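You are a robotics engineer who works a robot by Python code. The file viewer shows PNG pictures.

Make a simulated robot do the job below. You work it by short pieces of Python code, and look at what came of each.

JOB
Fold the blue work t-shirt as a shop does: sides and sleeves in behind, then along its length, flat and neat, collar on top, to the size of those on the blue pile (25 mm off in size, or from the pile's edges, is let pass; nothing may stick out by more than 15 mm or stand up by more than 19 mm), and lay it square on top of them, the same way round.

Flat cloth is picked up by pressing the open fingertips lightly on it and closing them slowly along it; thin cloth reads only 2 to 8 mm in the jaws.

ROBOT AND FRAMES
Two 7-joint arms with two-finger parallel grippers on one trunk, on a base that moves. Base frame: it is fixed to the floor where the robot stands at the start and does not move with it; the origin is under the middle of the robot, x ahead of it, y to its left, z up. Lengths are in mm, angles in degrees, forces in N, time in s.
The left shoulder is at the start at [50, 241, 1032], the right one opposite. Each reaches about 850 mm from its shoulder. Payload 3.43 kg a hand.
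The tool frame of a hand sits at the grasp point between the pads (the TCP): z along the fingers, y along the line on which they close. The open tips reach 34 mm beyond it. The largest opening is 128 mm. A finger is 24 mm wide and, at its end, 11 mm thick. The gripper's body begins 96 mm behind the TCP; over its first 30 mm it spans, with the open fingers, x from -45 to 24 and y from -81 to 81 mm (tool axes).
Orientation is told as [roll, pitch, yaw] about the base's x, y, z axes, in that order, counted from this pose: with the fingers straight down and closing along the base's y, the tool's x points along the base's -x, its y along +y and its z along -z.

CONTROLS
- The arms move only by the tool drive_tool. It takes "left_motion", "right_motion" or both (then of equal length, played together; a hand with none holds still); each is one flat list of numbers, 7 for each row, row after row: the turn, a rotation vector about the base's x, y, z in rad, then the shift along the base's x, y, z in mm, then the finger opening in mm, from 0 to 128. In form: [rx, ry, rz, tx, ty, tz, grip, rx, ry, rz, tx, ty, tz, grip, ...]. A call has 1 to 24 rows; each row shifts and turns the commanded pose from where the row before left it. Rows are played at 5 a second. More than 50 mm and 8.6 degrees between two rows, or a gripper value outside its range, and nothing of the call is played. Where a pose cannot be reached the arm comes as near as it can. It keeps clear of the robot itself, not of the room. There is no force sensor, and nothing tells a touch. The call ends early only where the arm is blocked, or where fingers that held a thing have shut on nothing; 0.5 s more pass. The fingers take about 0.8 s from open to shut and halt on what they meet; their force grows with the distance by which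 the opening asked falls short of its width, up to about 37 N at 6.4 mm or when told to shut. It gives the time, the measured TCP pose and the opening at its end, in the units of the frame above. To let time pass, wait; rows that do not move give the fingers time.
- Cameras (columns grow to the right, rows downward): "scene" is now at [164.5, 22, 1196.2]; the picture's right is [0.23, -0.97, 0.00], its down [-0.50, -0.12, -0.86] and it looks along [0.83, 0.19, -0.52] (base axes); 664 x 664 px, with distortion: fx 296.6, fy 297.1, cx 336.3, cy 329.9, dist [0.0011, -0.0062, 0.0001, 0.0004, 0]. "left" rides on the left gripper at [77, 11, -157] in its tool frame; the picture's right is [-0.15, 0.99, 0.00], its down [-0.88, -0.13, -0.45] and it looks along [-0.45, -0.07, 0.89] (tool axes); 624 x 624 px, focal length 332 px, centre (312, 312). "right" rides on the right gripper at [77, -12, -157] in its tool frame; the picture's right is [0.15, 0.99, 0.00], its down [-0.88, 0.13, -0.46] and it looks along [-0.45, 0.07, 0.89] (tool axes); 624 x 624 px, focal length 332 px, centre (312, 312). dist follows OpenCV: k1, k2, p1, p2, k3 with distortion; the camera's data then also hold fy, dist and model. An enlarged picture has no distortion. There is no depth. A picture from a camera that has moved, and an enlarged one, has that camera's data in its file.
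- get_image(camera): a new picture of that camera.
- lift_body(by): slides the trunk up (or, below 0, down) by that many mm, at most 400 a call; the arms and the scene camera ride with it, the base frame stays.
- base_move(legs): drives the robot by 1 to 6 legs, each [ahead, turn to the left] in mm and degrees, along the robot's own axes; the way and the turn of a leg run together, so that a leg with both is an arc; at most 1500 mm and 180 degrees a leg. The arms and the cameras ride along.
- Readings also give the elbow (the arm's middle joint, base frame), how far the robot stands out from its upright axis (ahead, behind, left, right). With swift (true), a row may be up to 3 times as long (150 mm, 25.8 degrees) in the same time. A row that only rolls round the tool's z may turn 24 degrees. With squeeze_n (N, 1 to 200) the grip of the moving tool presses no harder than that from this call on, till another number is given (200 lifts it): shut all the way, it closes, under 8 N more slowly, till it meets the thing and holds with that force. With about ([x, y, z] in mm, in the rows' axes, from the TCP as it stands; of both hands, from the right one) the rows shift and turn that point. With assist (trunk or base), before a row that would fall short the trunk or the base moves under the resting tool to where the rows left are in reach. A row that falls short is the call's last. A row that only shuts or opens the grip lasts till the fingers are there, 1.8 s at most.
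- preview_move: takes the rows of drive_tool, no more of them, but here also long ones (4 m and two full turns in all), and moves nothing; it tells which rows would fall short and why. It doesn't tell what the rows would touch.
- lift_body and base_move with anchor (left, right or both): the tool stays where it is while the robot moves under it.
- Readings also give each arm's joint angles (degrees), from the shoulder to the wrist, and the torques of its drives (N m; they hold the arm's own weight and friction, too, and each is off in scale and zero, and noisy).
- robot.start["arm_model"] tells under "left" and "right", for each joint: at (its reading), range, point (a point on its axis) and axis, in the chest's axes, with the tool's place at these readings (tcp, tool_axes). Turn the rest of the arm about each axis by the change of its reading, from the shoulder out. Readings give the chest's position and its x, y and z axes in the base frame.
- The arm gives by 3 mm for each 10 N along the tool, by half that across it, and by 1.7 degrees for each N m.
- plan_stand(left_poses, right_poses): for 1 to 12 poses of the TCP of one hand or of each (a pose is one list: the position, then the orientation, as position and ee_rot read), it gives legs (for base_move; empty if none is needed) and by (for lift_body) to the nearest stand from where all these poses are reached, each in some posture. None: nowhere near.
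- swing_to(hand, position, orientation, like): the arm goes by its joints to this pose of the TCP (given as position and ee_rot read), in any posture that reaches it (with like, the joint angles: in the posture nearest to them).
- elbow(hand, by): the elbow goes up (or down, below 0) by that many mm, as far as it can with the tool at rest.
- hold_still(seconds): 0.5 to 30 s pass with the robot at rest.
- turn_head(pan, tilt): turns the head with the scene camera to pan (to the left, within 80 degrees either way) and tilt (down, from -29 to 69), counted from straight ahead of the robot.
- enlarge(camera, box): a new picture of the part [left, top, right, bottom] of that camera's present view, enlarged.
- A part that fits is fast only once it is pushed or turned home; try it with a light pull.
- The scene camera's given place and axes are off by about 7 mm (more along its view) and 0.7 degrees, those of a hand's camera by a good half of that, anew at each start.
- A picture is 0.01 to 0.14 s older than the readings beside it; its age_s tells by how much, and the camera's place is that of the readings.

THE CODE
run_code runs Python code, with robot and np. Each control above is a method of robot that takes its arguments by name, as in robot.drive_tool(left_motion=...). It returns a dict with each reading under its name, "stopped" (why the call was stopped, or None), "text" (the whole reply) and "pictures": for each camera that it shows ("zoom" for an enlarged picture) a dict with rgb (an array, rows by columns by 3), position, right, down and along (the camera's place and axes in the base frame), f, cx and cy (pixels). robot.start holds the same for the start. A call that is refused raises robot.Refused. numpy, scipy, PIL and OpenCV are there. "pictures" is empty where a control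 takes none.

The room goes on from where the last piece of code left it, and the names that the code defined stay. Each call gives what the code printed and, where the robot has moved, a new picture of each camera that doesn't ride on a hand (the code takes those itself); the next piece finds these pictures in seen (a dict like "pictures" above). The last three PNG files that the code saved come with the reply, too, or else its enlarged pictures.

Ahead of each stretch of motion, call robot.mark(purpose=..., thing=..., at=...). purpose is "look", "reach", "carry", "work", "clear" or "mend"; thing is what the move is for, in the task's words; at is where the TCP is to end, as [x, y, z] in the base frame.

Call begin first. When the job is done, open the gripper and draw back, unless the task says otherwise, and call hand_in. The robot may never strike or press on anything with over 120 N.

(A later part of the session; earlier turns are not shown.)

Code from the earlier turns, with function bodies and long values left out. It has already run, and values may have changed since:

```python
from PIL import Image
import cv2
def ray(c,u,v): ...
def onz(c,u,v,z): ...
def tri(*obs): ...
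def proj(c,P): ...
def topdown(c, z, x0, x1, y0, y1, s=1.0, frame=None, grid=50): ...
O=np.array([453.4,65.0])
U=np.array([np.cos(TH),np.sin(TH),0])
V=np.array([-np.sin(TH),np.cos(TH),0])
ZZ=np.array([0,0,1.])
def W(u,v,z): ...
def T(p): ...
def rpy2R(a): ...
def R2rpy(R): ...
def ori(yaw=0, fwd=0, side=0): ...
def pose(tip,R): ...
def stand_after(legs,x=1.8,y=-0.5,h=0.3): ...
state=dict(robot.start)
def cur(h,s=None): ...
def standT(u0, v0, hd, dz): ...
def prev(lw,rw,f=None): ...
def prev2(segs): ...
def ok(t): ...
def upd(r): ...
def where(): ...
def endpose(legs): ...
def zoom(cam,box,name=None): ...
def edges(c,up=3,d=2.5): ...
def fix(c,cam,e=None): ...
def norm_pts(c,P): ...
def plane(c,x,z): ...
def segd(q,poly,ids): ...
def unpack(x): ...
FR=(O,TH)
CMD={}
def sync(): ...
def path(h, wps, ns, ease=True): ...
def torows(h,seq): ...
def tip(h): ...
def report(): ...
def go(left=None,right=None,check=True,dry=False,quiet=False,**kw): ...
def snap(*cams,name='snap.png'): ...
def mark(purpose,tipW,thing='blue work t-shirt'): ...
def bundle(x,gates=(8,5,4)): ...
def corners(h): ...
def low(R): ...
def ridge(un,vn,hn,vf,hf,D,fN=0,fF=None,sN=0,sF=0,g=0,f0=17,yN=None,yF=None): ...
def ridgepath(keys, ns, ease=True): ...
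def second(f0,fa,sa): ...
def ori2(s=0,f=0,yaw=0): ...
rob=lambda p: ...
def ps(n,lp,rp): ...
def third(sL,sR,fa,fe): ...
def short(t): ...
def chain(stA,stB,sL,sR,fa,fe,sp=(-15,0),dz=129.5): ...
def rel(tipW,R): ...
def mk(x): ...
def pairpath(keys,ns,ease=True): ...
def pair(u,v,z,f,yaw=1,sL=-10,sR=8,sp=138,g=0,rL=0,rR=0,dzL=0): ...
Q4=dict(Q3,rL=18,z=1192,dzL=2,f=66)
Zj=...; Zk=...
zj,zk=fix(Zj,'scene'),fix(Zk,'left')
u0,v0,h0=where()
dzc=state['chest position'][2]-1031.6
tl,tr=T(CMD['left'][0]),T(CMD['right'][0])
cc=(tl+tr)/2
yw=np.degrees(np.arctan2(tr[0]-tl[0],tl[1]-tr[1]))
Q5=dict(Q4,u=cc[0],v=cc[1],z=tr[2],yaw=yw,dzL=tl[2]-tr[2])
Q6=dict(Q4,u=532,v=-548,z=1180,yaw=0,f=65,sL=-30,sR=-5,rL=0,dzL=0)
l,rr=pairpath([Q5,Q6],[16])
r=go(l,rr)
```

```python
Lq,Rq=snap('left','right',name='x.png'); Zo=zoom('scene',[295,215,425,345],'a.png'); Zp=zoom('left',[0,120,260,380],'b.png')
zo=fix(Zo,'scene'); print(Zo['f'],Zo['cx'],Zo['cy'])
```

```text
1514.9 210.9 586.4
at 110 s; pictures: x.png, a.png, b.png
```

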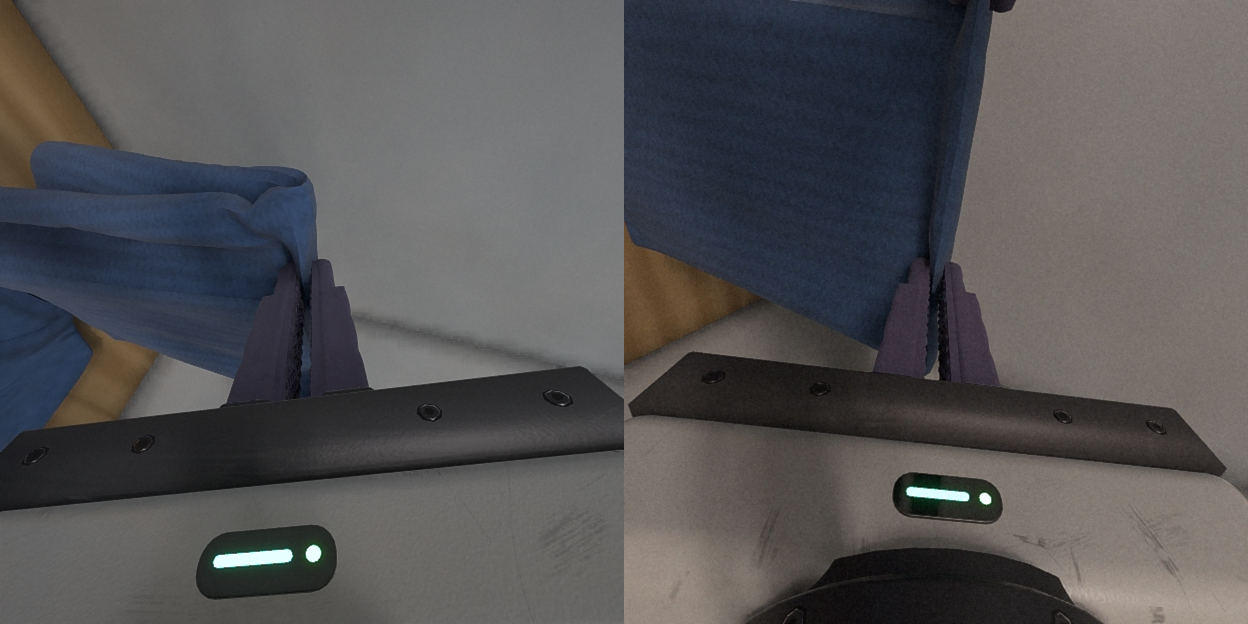

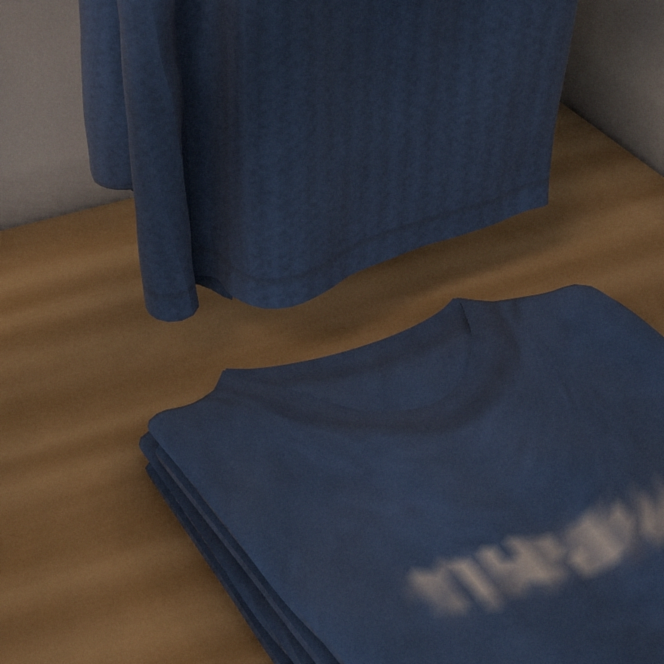

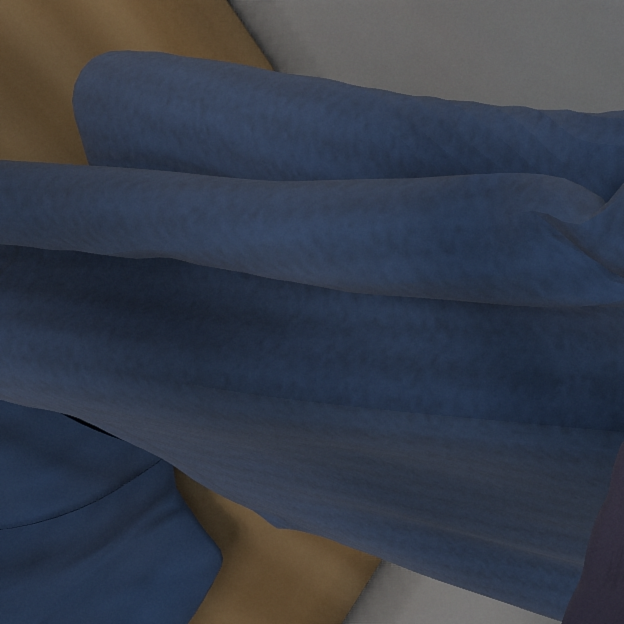

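```python
zp=fix(Zp,'left'); rq=fix(Rq,'right')
p,e=tri((zo,548,205),(rq,10,243),(zp,274,526)); print('hemR',T(p),e)
p,e=tri((zo,100,187),(zp,78,72)); print('shoulderL',T(p),e)
for zz in (862,872):
    print(zz,[T(onz(zo,a,b,zz))[:2].round().tolist() for a,b in ((146,310),(170,321),(197,310),(196,286),(232,298),(275,309),(310,300),(350,274),(450,238),(548,205))])
```

```text
hemR [ 512.31 -681.82  870.7 ] [3.6, 1.7, 2.3]
shoulderL [ 594.23 -456.37  894.6 ] [0.8, 0.8]
862 [[527.0, -452.0], [513.0, -459.0], [516.0, -476.0], [536.0, -485.0], [518.0, -496.0], [500.0, -512.0], [500.0, -532.0], [512.0, -562.0], [519.0, -629.0], [525.0, -696.0]]
872 [[514.0, -446.0], [500.0, -453.0], [503.0, -469.0], [522.0, -478.0], [505.0, -490.0], [488.0, -505.0], [487.0, -524.0], [499.0, -554.0], [506.0, -619.0], [511.0, -685.0]]
at 110 s; pictures: none, as the robot has not moved
```

```python
Q7=dict(Q6,u=528,v=-552,z=1170,sL=-26,rL=13,f=64,sp=142)
l,rr=pairpath([Q6,Q7],[5])
r=go(l,rr)
if r:
    Lq,Rq=snap('left','right',name='x.png'); Zo=zoom('scene',[295,215,425,345],'a.png'); zoom('scene',[270,110,510,350],'b.png')
```

```text
left tip [ 527.6 -480.9 1169.7] err [-0.4  0.1 -0.3] rot err 0.1 grip 6.6 
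    q [98.6, -8.4, -71.1, 36.0, 34.8, -65.2, -39.6] tq [17.94, 1.86, 3.05, 1.79, -0.97, 0.56, -0.04] elbow [ 196. -124. 1214.]
right tip [ 527.4 -623.2 1169.6] err [-0.6 -0.2 -0.4] rot err 0.3 grip 7.1 
    q [103.4, 7.7, -97.1, 22.1, -70.5, 37.0, -103.0] tq [22.98, 0.35, 3.83, -2.1, 0.09, -0.91, 0.18] elbow [   2. -519. 1232.]
at 112 s; pictures: scene, x.png, a.png, b.png
```

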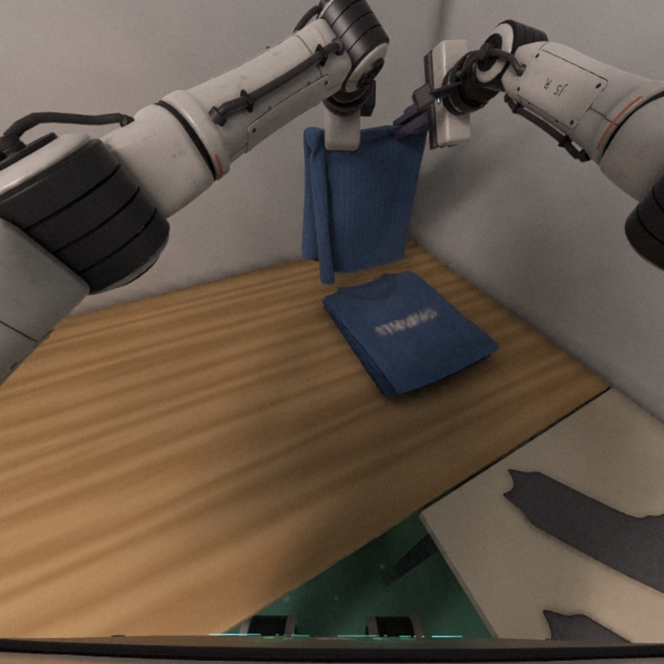

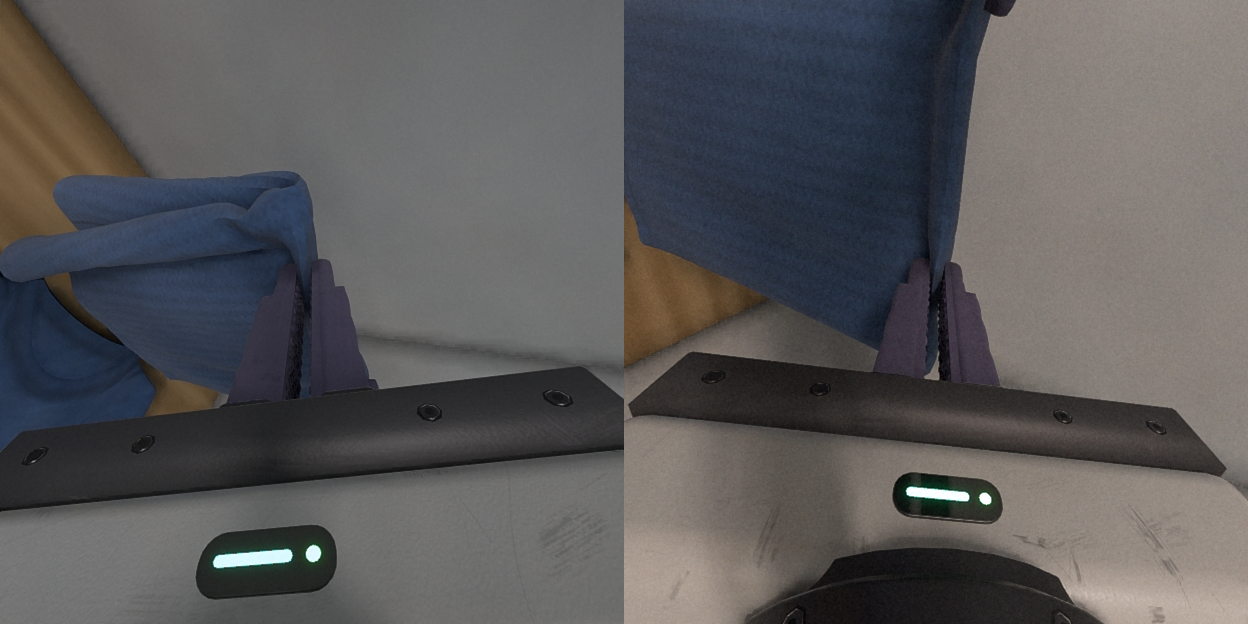

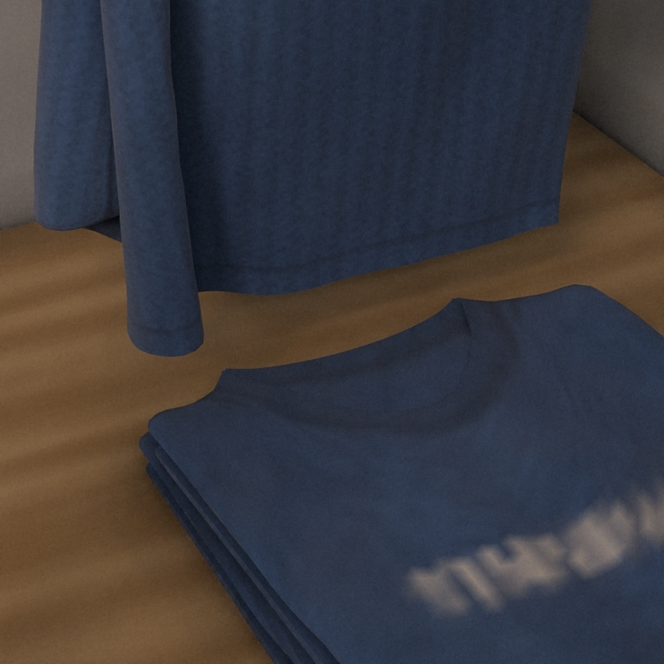

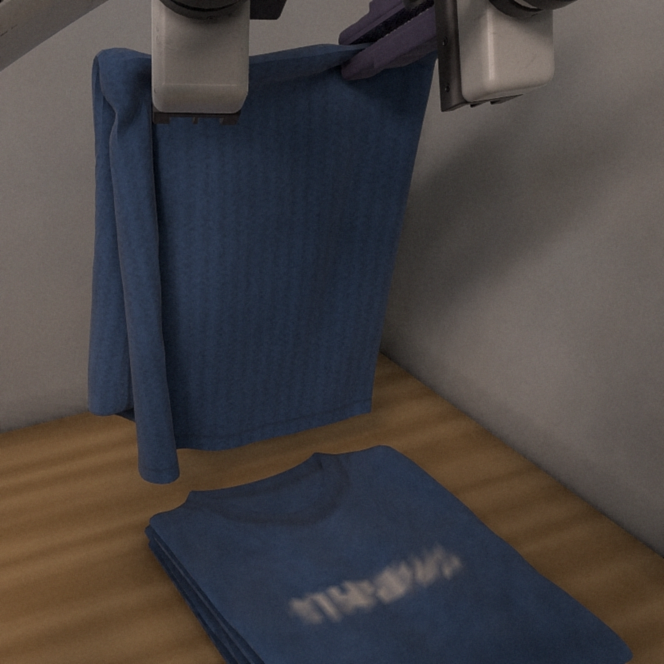

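```python
zo,lq,rq=fix(Zo,'scene'),fix(Lq,'left'),fix(Rq,'right')
for n,o in dict(hemR=((zo,558,224),(rq,20,243),(lq,170,378)),shL=((zo,45,226),(lq,55,187)),tip=((zo,165,355),(lq,0,268))).items():
    p,e=tri(*o); print(n,T(p),e)
for zz in (852,862):
    print(zz,[T(onz(zo,a,b,zz))[:2].round().tolist() for a,b in ((128,340),(165,355),(203,343),(120,240),(200,291),(275,294),(350,278),(450,250),(558,224))])
```

```text
hemR [ 509.61 -689.06  858.5 ] [3.6, 1.0, 2.9]
shL [ 576.24 -418.24  891.6 ] [1.0, 1.0]
tip [ 496.35 -447.97  855.8 ] [0.6, 0.6]
852 [[520.0, -439.0], [501.0, -451.0], [502.0, -472.0], [606.0, -473.0], [544.0, -491.0], [525.0, -525.0], [521.0, -569.0], [522.0, -632.0], [519.0, -701.0]]
862 [[507.0, -434.0], [489.0, -445.0], [490.0, -466.0], [592.0, -467.0], [531.0, -484.0], [512.0, -518.0], [508.0, -560.0], [509.0, -622.0], [506.0, -690.0]]
at 112 s; pictures: none, as the robot has not moved
```

```python
Q8=dict(Q7,u=505,v=-554,z=1150,f=62)
Q9=dict(Q7,u=456,v=-565,z=1106,f=58,rL=12)
Q10=dict(Q7,u=400,v=-566,z=1054,f=54,sL=-24,sR=-3,rL=11)
l,rr=pairpath([Q7,Q8,Q9,Q10],[3,5,5])
mark('carry',W(182,-494,857))
r=go(l,rr)
if r:
    Lq,Rq=snap('left','right',name='x.png'); Zo=zoom('scene',[290,160,490,360],'a.png')
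```

```text
left tip [ 399.8 -494.8 1054.2] err [-0.2  0.2  0.2] rot err 0.3 grip 6.6 
    q [88.3, -6.8, -75.6, 62.6, 31.6, -84.0, -16.0] tq [15.7, 0.31, 5.32, 0.71, -0.84, 0.14, -0.09] elbow [ 205. -119. 1157.]
right tip [ 399.  -636.6 1053.4] err [-1.   0.4 -0.6] rot err 0.2 grip 7.1 
    q [110.8, 37.4, -116.1, 74.0, -85.2, 29.3, -74.1] tq [19.62, -0.58, 8.0, -3.44, -0.08, -0.65, 0.09] elbow [-118. -629. 1244.]
at 115 s; pictures: scene, x.png, a.png
```

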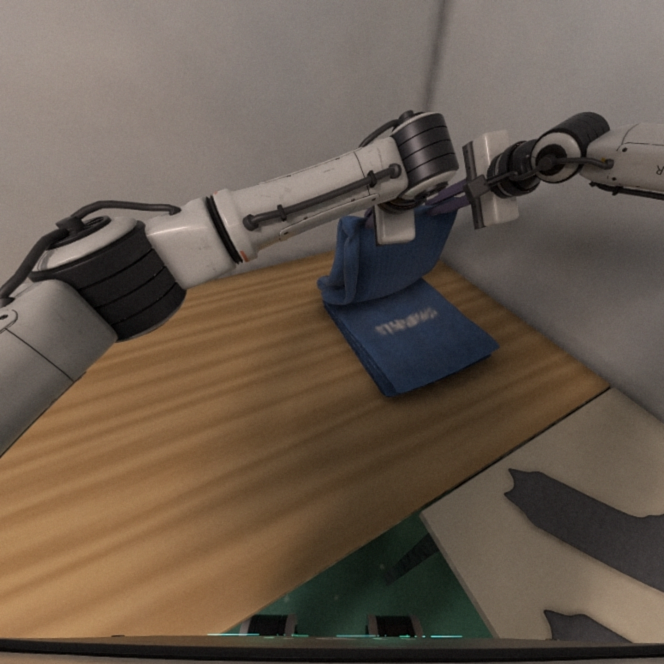

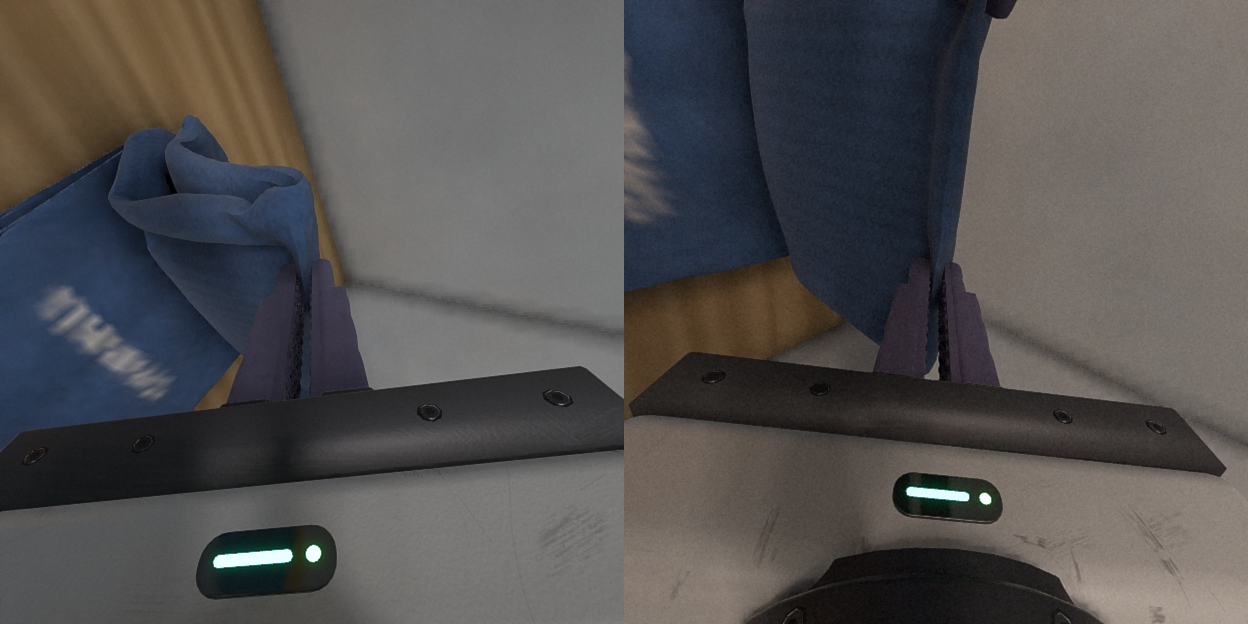

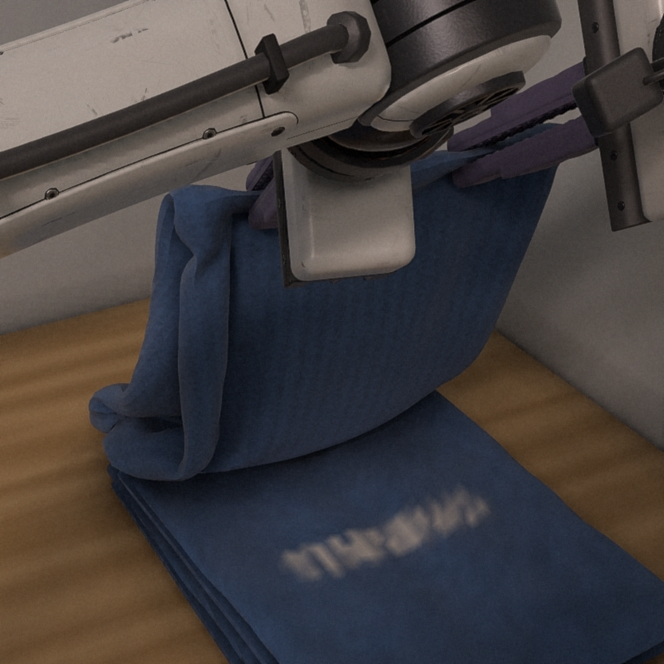

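```python
Q11=dict(Q10,u=290,z=955,f=48,sL=-22,sR=0,rL=9)
Q12=dict(Q10,u=186,z=862,f=42,sL=-20,sR=3,rL=7)
l,rr=pairpath([Q10,Q11,Q12],[9,9])
r=go(l,rr)
if r:
    Lq,Rq=snap('left','right',name='x.png'); Zo=zoom('scene',[300,230,540,470],'a.png')
```

```text
PREVIEW: left hand would fall short: row 16, 17, 18 (row 16: the arm would meet the robot's body; short by 5.0 mm and 0.0 degrees; the last pose is in reach with the trunk moved by -100.0 mm; with assist the robot looks for a place from which the rows are in reach)
at 115 s; pictures: scene
```

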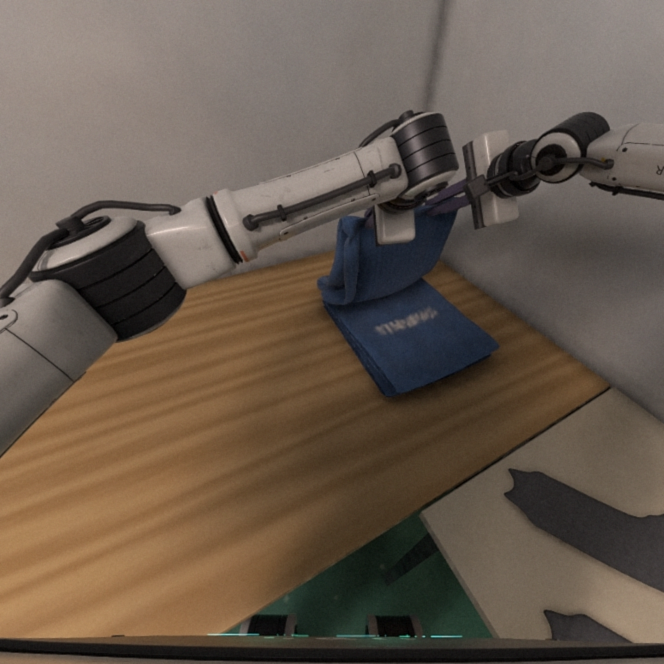

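```python
for f,sL,rL in ((42,-24,2),(35,-20,3),(35,-24,2),(30,-18,2),(30,-22,2),(25,-18,2)):
    Q11=dict(Q10,u=290,z=955,f=(54+f)/2,sL=-24,sR=0,rL=(11+rL)/2)
    Q12=dict(Q10,u=186,z=860,f=f,sL=sL,sR=3,rL=rL)
    Q13=dict(Q12,u=140,z=866,f=f-4,sL=sL-3)
    l,rr=pairpath([Q10,Q11,Q12,Q13],[9,9,4]); print(f,sL,rL,end=' '); go(l,rr,dry=True)
```

```text
42 -24 2 PREVIEW: every row is in reach
35 -20 3 PREVIEW: every row is in reach
35 -24 2 PREVIEW: every row is in reach
30 -18 2 PREVIEW: every row is in reach
30 -22 2 PREVIEW: every row is in reach
25 -18 2 PREVIEW: every row is in reach
at 115 s; pictures: scene
```

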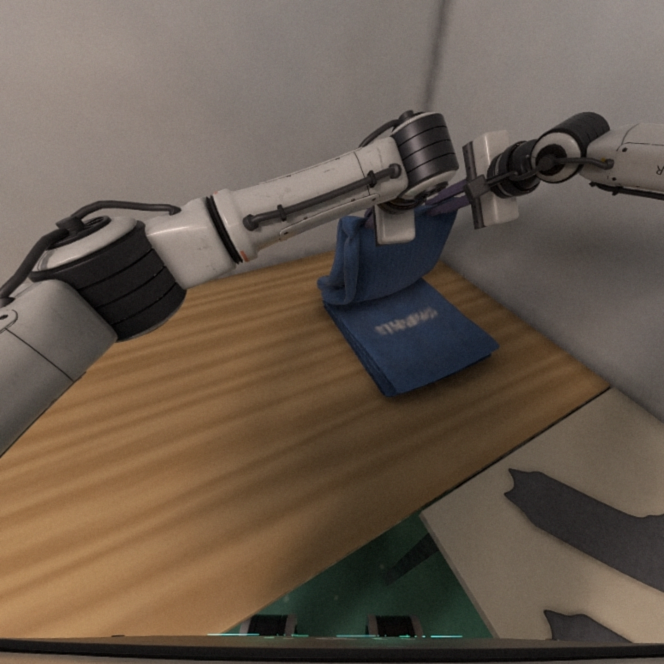

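```python
Q11=dict(Q10,u=290,z=955,f=46,sL=-24,sR=0,rL=8)
Q12=dict(Q10,u=187,z=861,f=38,sL=-21,sR=3,rL=3)
l,rr=pairpath([Q10,Q11,Q12],[9,9])
r=go(l,rr)
if r:
    Lq,Rq=snap('left','right',name='x.png'); Zo=zoom('scene',[300,230,540,470],'a.png')
```

```text
left tip [ 187.6 -494.4  861. ] err [ 0.6  0.6 -0. ] rot err 0.3 grip 6.4 
    q [65.4, -13.5, -85.2, 80.7, 23.1, -94.1, 16.0] tq [11.32, -3.71, 5.19, 2.87, -0.55, -0.03, 0.0] elbow [ 157. -136. 1041.]
right tip [ 186.4 -636.3  860.7] err [-0.6  0.7 -0.3] rot err 0.2 grip 7.1 
    q [100.8, 66.9, -119.9, 103.5, -95.8, 31.8, -78.2] tq [13.4, -0.83, 7.5, -1.26, 0.09, -0.34, 0.12] elbow [-259. -675. 1179.]
at 120 s; pictures: scene, x.png, a.png
```

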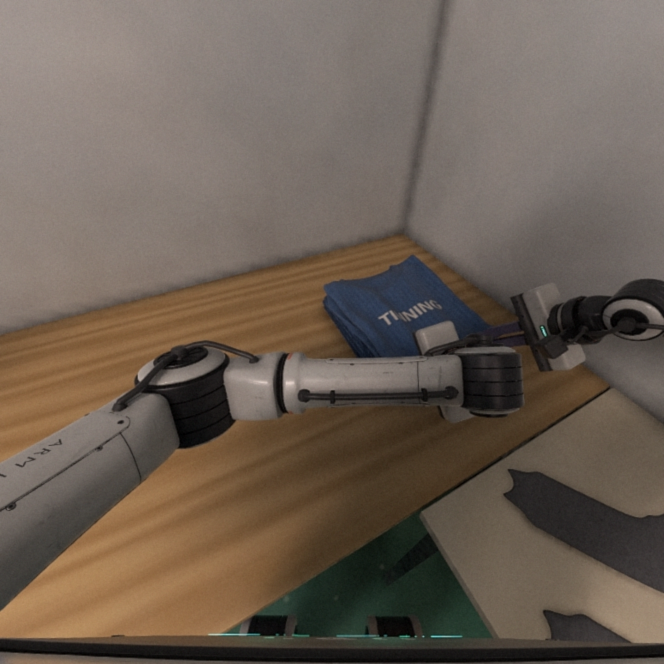

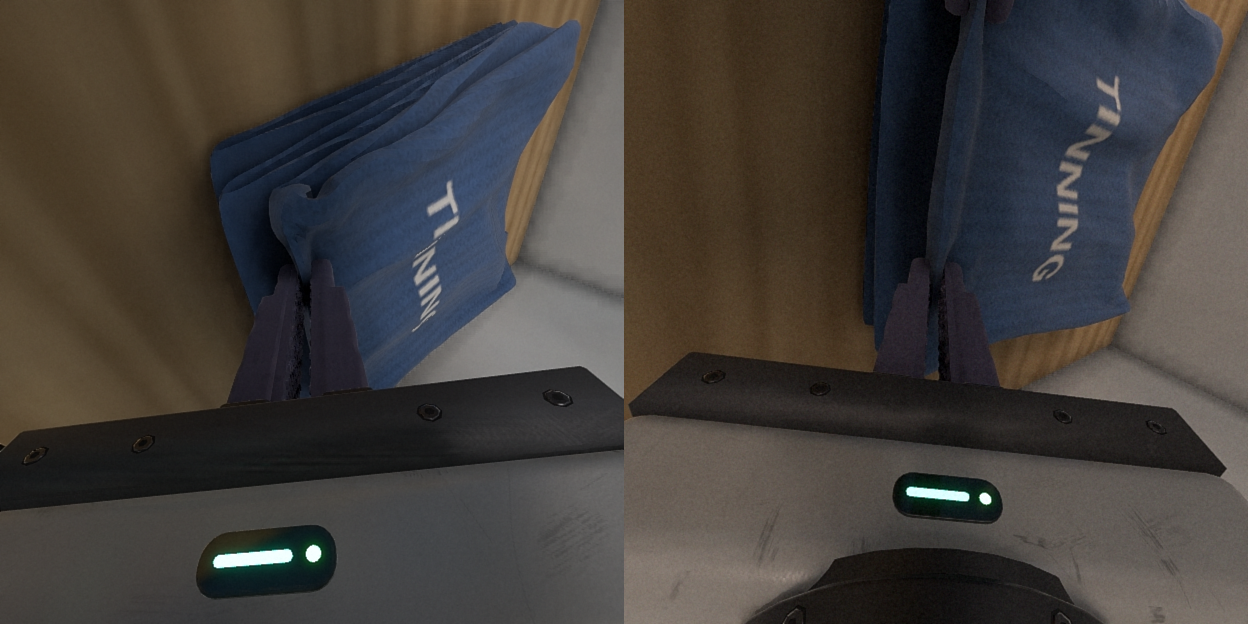

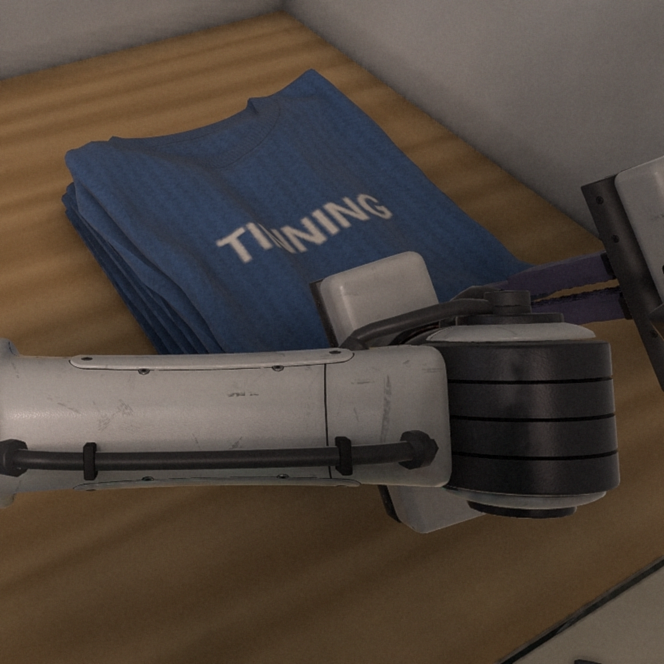

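```python
report()
Zs=zoom('scene',[312,235,492,415],'a.png'); Zlft=zoom('left',[200,0,600,400],'b.png'); Zr=zoom('right',[230,0,620,390],'c.png')
```

```text
left tip [ 187.6 -494.4  861. ] err [ 0.6  0.6 -0. ] rot err 0.3 grip 6.4 
    q [65.4, -13.5, -85.2, 80.7, 23.1, -94.1, 16.0] tq [11.32, -3.71, 5.19, 2.87, -0.55, -0.03, 0.0] elbow [ 157. -136. 1041.]
right tip [ 186.4 -636.3  860.7] err [-0.6  0.7 -0.3] rot err 0.2 grip 7.1 
    q [100.8, 66.9, -119.9, 103.5, -95.8, 31.8, -78.2] tq [13.4, -0.83, 7.5, -1.26, 0.09, -0.34, 0.12] elbow [-259. -675. 1179.]
at 120 s; pictures: a.png, b.png, c.png
```

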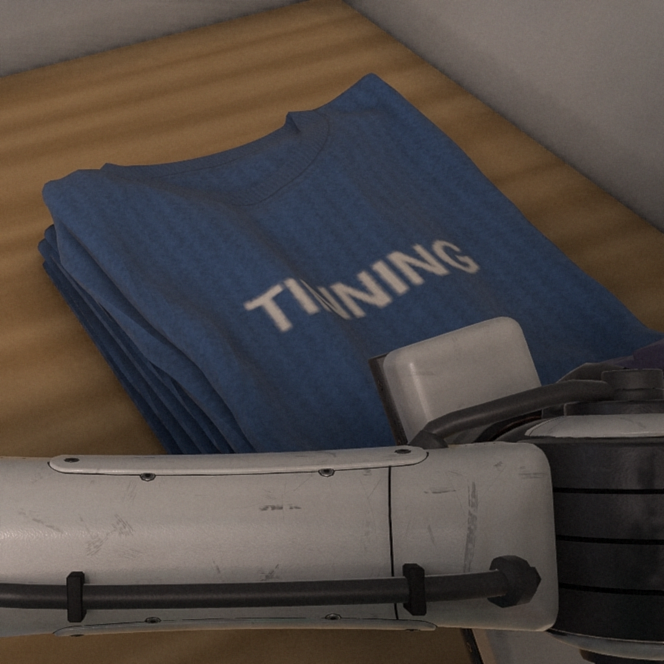

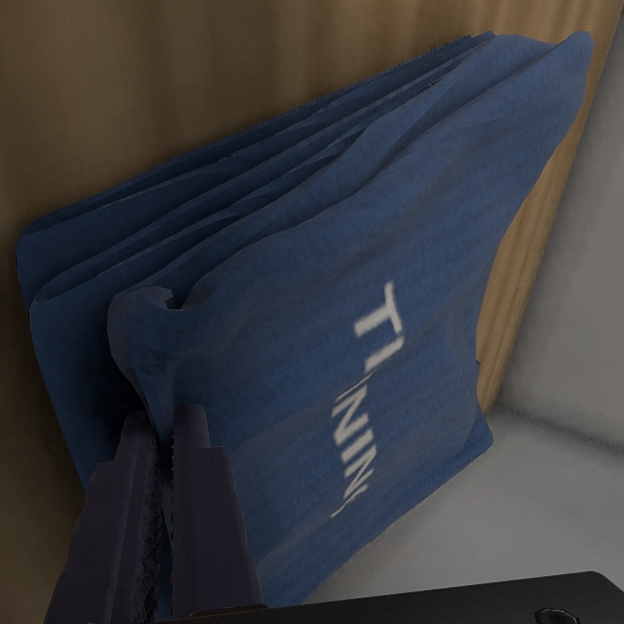

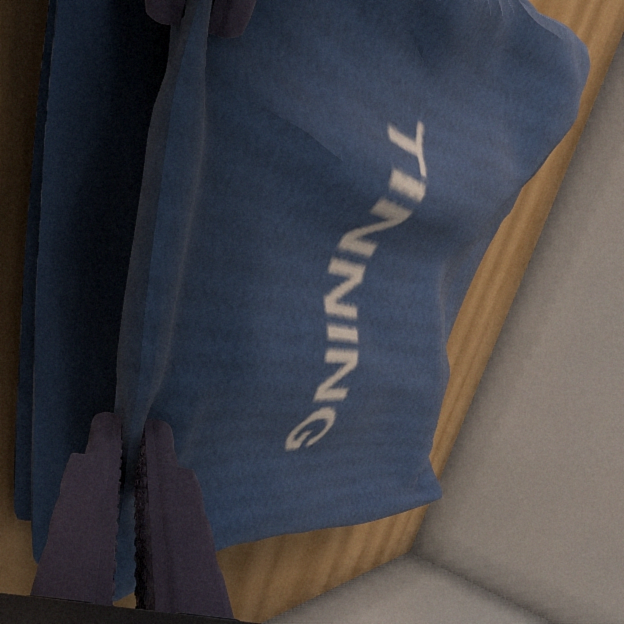

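```python
zs,zl,zr=fix(Zs,'scene'),fix(Zlft,'left'),fix(Zr,'right')
pts=dict(
 T_topleft=((zs,244,305),(zl,389,282),(zr,422,121)),
 T_foot=((zs,286,331),(zl,356,327),(zr,388,129)),
 I_foot=((zs,311,313),(zl,367,368),(zr,389,178)),
 I_top=((zs,288,279),(zl,400,340),(zr,425,185)),
 N2_footL=((zs,357,317),(zr,329,265)),
 I2_foot=((zs,395,295),(zl,336,455),(zr,326,314)),
 I2_top=((zs,377,262),(zl,364,440),(zr,357,323)),
 G_right=((zs,479,268),(zr,287,448)),
 farR=((zs,372,73),(zl,493,440),(zr,442,496)),
 farL=((zs,46,184),(zl,588,32),(zr,588,45)),
 collarR=((zs,288,112),(zl,478,361)))
for n,o in pts.items():
    p,e=tri(*o); print(n,T(p),e)
Image.fromarray(topdown(zs,860,130,560,-740,-380,2,FR)).save('a.png')
```

```text
T_topleft [ 330.69 -494.2   861.  ] [1.4, 1.2, 0.2]
T_foot [ 301.05 -503.59  863.1 ] [1.7, 1.8, 0.3]
I_foot [ 301.16 -521.72  870.6 ] [0.7, 0.9, 0.3]
I_top [ 327.32 -520.48  873.6 ] [2.3, 1.9, 0.6]
N2_footL [ 300.3  -558.09  853.1 ] [0.4, 0.4]
I2_foot [ 295.68 -580.38  862.8 ] [2.1, 1.5, 1.0]
I2_top [ 319.78 -583.76  866.6 ] [4.0, 3.0, 2.0]
G_right [ 298.95 -649.15  859.3 ] [0.0, 0.0]
farR [ 489.41 -700.02  881.5 ] [2.0, 1.9, 0.3]
farL [ 473.94 -428.54  868.1 ] [6.6, 2.6, 4.3]
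collarR [ 523.97 -656.04  839.6 ] [2.1, 2.1]
at 120 s; pictures: a.png
```

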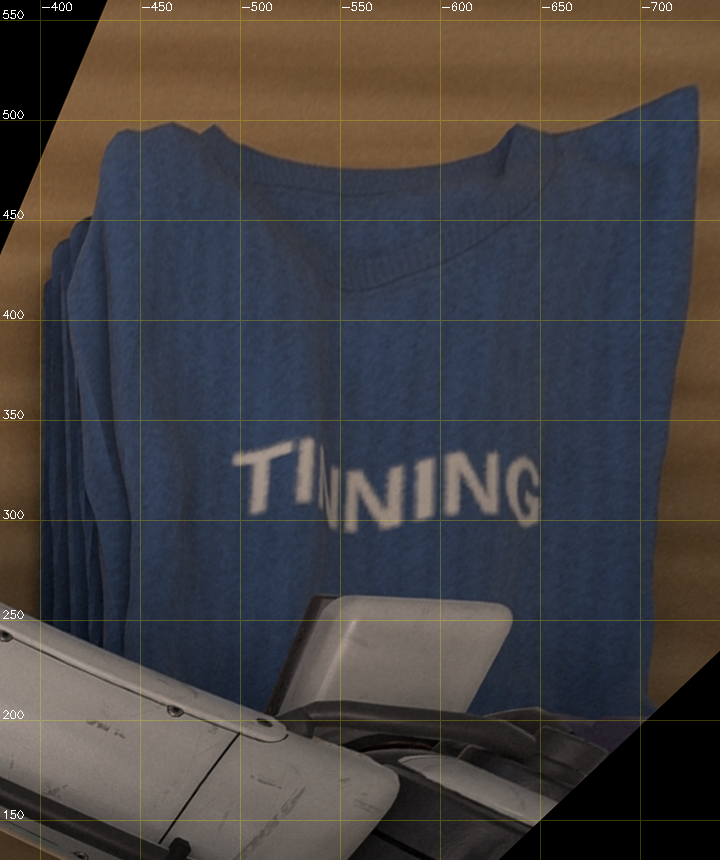

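```python
steps=[(0,0,14,38),(5,0,22,38),(15,0,28,37),(28,1,30,36),(42,4,30,34),(52,14,30,32),(56,36,30,29)]
o=[pair(**dict(Q12,u=187-du,z=861+dz,g=g,f=f,sL=-21-du*0.06)) for du,dz,g,f in steps]
l=[a for a,b in o]; rr=[b for a,b in o]
sv=dict(CMD); CMD['left']=l[-1]; CMD['right']=rr[-1]
l2=path('left',[(W(150,-440,955),ori2(-22,24),30),(W(230,-300,1010),ori2(-20,15),30)],[3,6]); r2=path('right',[(W(135,-640,950),ori2(3,27),30),(W(160,-650,1000),ori2(3,25),30)],[3,6])
CMD.update(sv)
mark('clear',l2[-1][0])
r=go(l+l2,rr+r2)
if r:
    Lq,Rq=snap('left','right',name='x.png'); Zs=zoom('scene',[310,235,510,435],'a.png')
```

```text
left tip [ 230.4 -299.8 1010.2] err [0.4 0.2 0.2] rot err 0.4 grip 29.5 
    q [82.5, 26.1, -62.9, 116.1, 72.3, -100.8, 16.1] tq [13.01, -0.16, 5.59, 0.12, -0.38, 0.08, 0.02] elbow [ 265.   48. 1130.]
right tip [ 159.2 -649.5 1000.5] err [-0.8  0.5  0.5] rot err 0.2 grip 29.5 
    q [119.1, 63.7, -112.2, 97.0, -76.1, 67.3, -86.4] tq [13.17, -2.23, 7.95, -1.94, -0.01, -0.47, 0.17] elbow [-255. -667. 1226.]
at 129 s; pictures: scene, x.png, a.png
```

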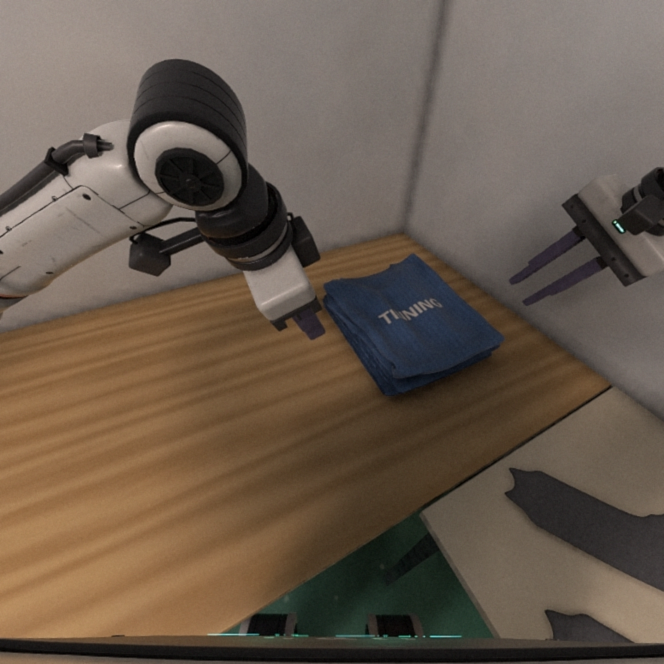

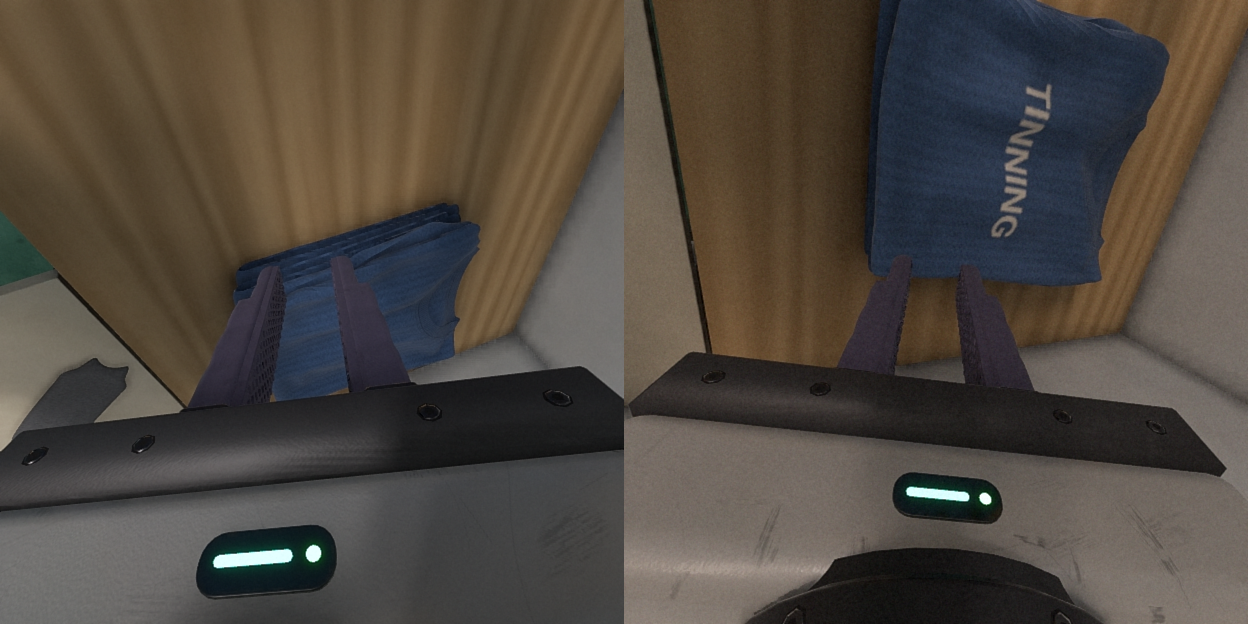

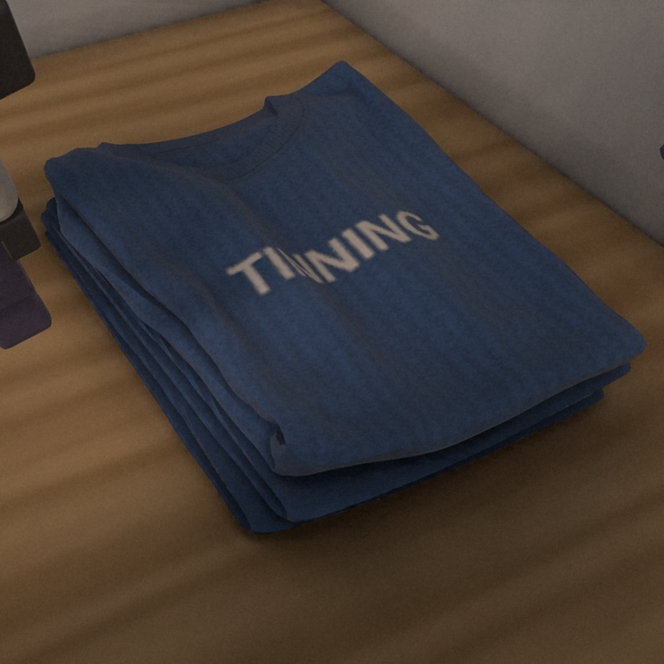

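```python
def tiles(cam,n=2,pad=8):
    c=robot.get_image(camera=cam)['pictures'][cam]; N=c['rgb'].shape[0]
    P=[W(u,v,z) for u in (150,530) for v in (-415,-720) for z in (830,885)]
    uv=np.clip(proj(fix(c,cam),P),0,N); lo,hi=uv.min(0),uv.max(0); s=min(N,max(hi-lo)); lo=np.clip((lo+hi)/2-s/2,0,N-s)
    out=[]; t=s/n
    for i in range(n):
        for j in range(n):
            w=int(t+2*pad); a=int(np.clip(lo[0]+i*t-pad,0,N-w)); b=int(np.clip(lo[1]+j*t-pad,0,N-w))
            out.append(fix(zoom(cam,[a,b,a+w,b+w]),cam))
    return out
GU=np.arange(540,140,-1.); GV=np.arange(-400,-730,-1.)
UU,VV=np.meshgrid(GU,GV,indexing='ij')
def sample(ts,Z,du=0,dv=0):
    P=np.array([O[0],O[1],0])+(UU+du)[...,None]*U+(VV+dv)[...,None]*V+(np.zeros_like(UU)+Z)[...,None]*ZZ
    out=np.zeros(UU.shape,np.float32); best=np.full(UU.shape,2.0)
    for t in ts:
        if 'g' not in t: t['g']=np.log(cv2.GaussianBlur(t['rgb'].astype(np.float32).mean(2),(0,0),1.2)+5)
        uv=(proj(t,P.reshape(-1,3))-0.5).reshape(UU.shape+(2,)).astype(np.float32); N=t['g'].shape[0]
        m=np.minimum(np.minimum(uv[...,0],uv[...,1]),N-1-np.maximum(uv[...,0],uv[...,1]))
        s=cv2.remap(t['g'],uv[...,0],uv[...,1],cv2.INTER_LINEAR); k=m>best; out[k]=s[k]; best[k]=m[k]
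    return out
def hp(a):
    h=cv2.GaussianBlur(a,(0,0),0.9)-cv2.GaussianBlur(a,(0,0),3.5)
    return h/np.sqrt(cv2.GaussianBlur(h*h,(0,0),4)+1e-6)
TS,TR,TL=tiles('scene'),tiles('right'),tiles('left')
show=lambda a:np.clip(128+50*a,0,255).astype(np.uint8)
Image.fromarray(cv2.resize(np.hstack([show(hp(sample(t,858))) for t in (TS,TR,TL)]),None,fx=1.4,fy=1.4)).save('a.png')
ZS=np.arange(826,892,1.)
def vol(ts,du=0,dv=0): return np.stack([hp(sample(ts,z,du,dv)) for z in ZS])
VS,VR,VL=vol(TS),vol(TR),vol(TL)
def ncc(A,B,s=6): return np.stack([cv2.GaussianBlur(a*b,(0,0),s) for a,b in zip(A,B)])
for nm,Bv in (('R',VR),('L',VL)):
    sc={(i,j):ncc(VS[::1],np.roll(Bv,(i,j),(1,2))).max(0)[80:360,60:280].mean() for i in (-3,-2,-1,0,1,2,3) for j in (-3,-2,-1,0,1,2,3)}
    print(nm); print(np.array([[sc[i,j] for j in range(-3,4)] for i in range(-3,4)]))
```

```text
R
[[0.49 0.48 0.48 0.48 0.48 0.48 0.48]
 [0.49 0.49 0.49 0.49 0.49 0.49 0.49]
 [0.51 0.51 0.51 0.52 0.52 0.52 0.52]
 [0.55 0.56 0.56 0.56 0.57 0.57 0.57]
 [0.59 0.59 0.59 0.59 0.59 0.59 0.59]
 [0.56 0.56 0.56 0.55 0.55 0.54 0.54]
 [0.51 0.51 0.5  0.5  0.5  0.5  0.5 ]]
L
[[0.45 0.45 0.43 0.39 0.36 0.35 0.35]
 [0.44 0.46 0.45 0.43 0.39 0.36 0.35]
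 [0.41 0.44 0.46 0.46 0.44 0.4  0.36]
 [0.38 0.41 0.45 0.47 0.47 0.44 0.4 ]
 [0.36 0.38 0.41 0.45 0.47 0.47 0.45]
 [0.36 0.36 0.37 0.41 0.45 0.47 0.48]
 [0.36 0.36 0.36 0.37 0.4  0.44 0.47]]
at 129 s; pictures: a.png
```

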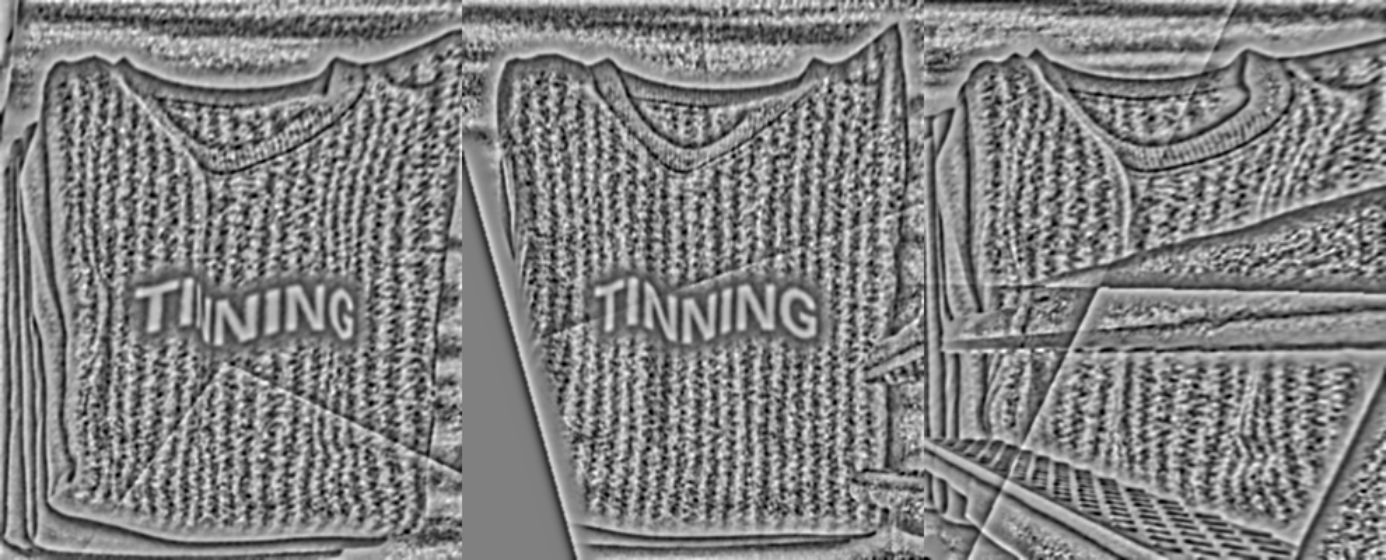

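```python
def sgm(C,p=0.035):
    # C: cost (z,u,v); linear penalty on height steps
    def dt(a):
        a=a.copy()
        for k in range(1,a.shape[0]): a[k]=np.minimum(a[k],a[k-1]+p)
        for k in range(a.shape[0]-2,-1,-1): a[k]=np.minimum(a[k],a[k+1]+p)
        return a-a.min(0)
    S=np.zeros_like(C)
    for ax in (1,2):
        X=np.moveaxis(C,ax,0)
        for rev in (False,True):
            Y=X[::-1] if rev else X; out=np.empty_like(Y); m=np.zeros_like(Y[0])
            for i in range(len(Y)): out[i]=Y[i]+m; m=dt(out[i])
            S+=np.moveaxis(out[::-1] if rev else out,0,ax)
    return S
def heightmap(pairs,p=0.35):
    N=sum(w*np.clip(ncc(A,B,4),0,1)**2 for A,B,w in pairs)
    S=sgm(-N,p); k=S.argmin(0); H=ZS[k]; conf=np.take_along_axis(N,k[None],0)[0]
    return cv2.medianBlur(H.astype(np.float32),5),cv2.GaussianBlur(conf,(0,0),3)
def showH(H,conf,th=0.12,name='a.png',ts=None):
    col=cv2.applyColorMap(np.clip((H-835)/50*255,0,255).astype(np.uint8),cv2.COLORMAP_JET)[...,::-1].copy(); col[conf<th]=40
    col=cv2.resize(col,None,fx=2.2,fy=2.2,interpolation=cv2.INTER_NEAREST)
    for u in range(160,530,25):
        for v in range(-420,-725,-25):
            i,j=int(540-u),int(-400-v)
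            if conf[i,j]>th: cv2.putText(col,str(int(H[i,j]-800)),(int(j*2.2)-9,int(i*2.2)+5),0,0.42,(0,0,0),1)
    for u in range(150,540,50): cv2.putText(col,str(u),(0,int((540-u)*2.2)+4),0,0.42,(255,255,255),1)
    for v in range(-450,-725,-50): cv2.putText(col,str(v),(int((-400-v)*2.2)-18,12),0,0.42,(255,255,255),1)
    if ts is not None:
        g=np.exp(sample(ts,H)); g=np.clip((g-30)*3.2,0,255).astype(np.uint8); col=np.hstack([col,np.repeat(cv2.resize(g,None,fx=2.2,fy=2.2)[...,None],3,2)])
    Image.fromarray(col).save(name)
    m=(conf>th)&(UU>165)&(UU<495)&(VV<-432)&(VV>-702); print('pct 5,25,50,75,95,99,max',np.percentile(H[m],[5,25,50,75,95,99,100]))
VRr=np.roll(VR,(1,0),(1,2)); VLr=np.roll(VL,(0,0),(1,2))
H,conf=heightmap([(VS,VRr,1),(VS,VLr,0.6),(VRr,VLr,0.6)]); showH(H,conf,ts=TR)
```

```text
pct 5,25,50,75,95,99,max [848. 858. 862. 867. 873. 882. 891.]
at 129 s; pictures: a.png
```

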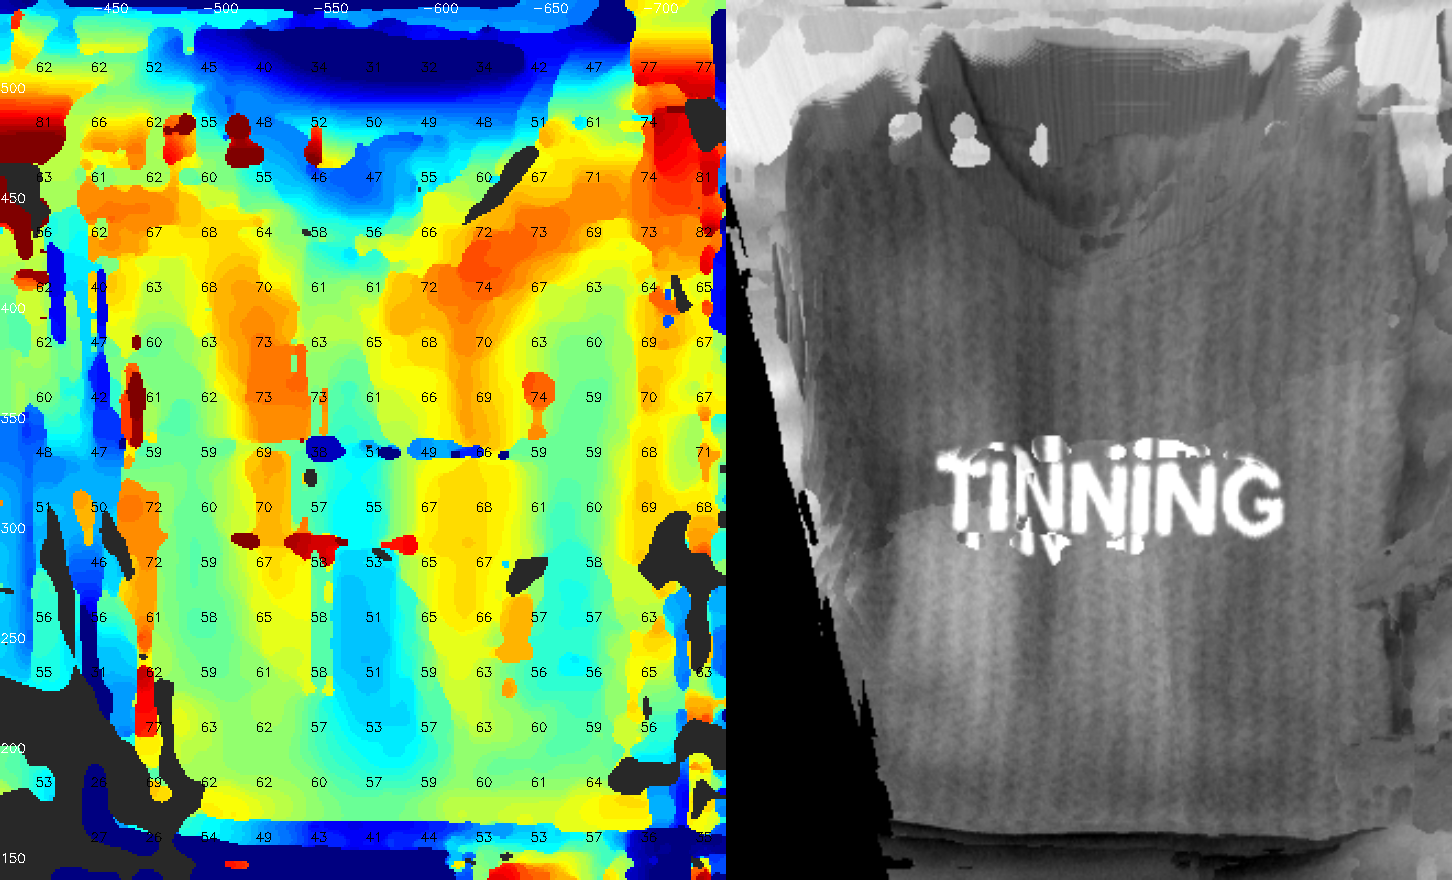

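```python
def bright(z,name,k=2.0): Image.fromarray(np.clip(z['rgb'].astype(float)*k,0,255).astype(np.uint8)).save(name)
a=zoom('left',[350,180,510,380]); bright(a,'a.png',1.8)
b=zoom('scene',[315,270,445,400]); bright(b,'b.png',2.2)
c=zoom('scene',[360,245,470,355]); bright(c,'c.png',2.2)
```

```text
at 129 s; pictures: a.png, b.png, c.png
```

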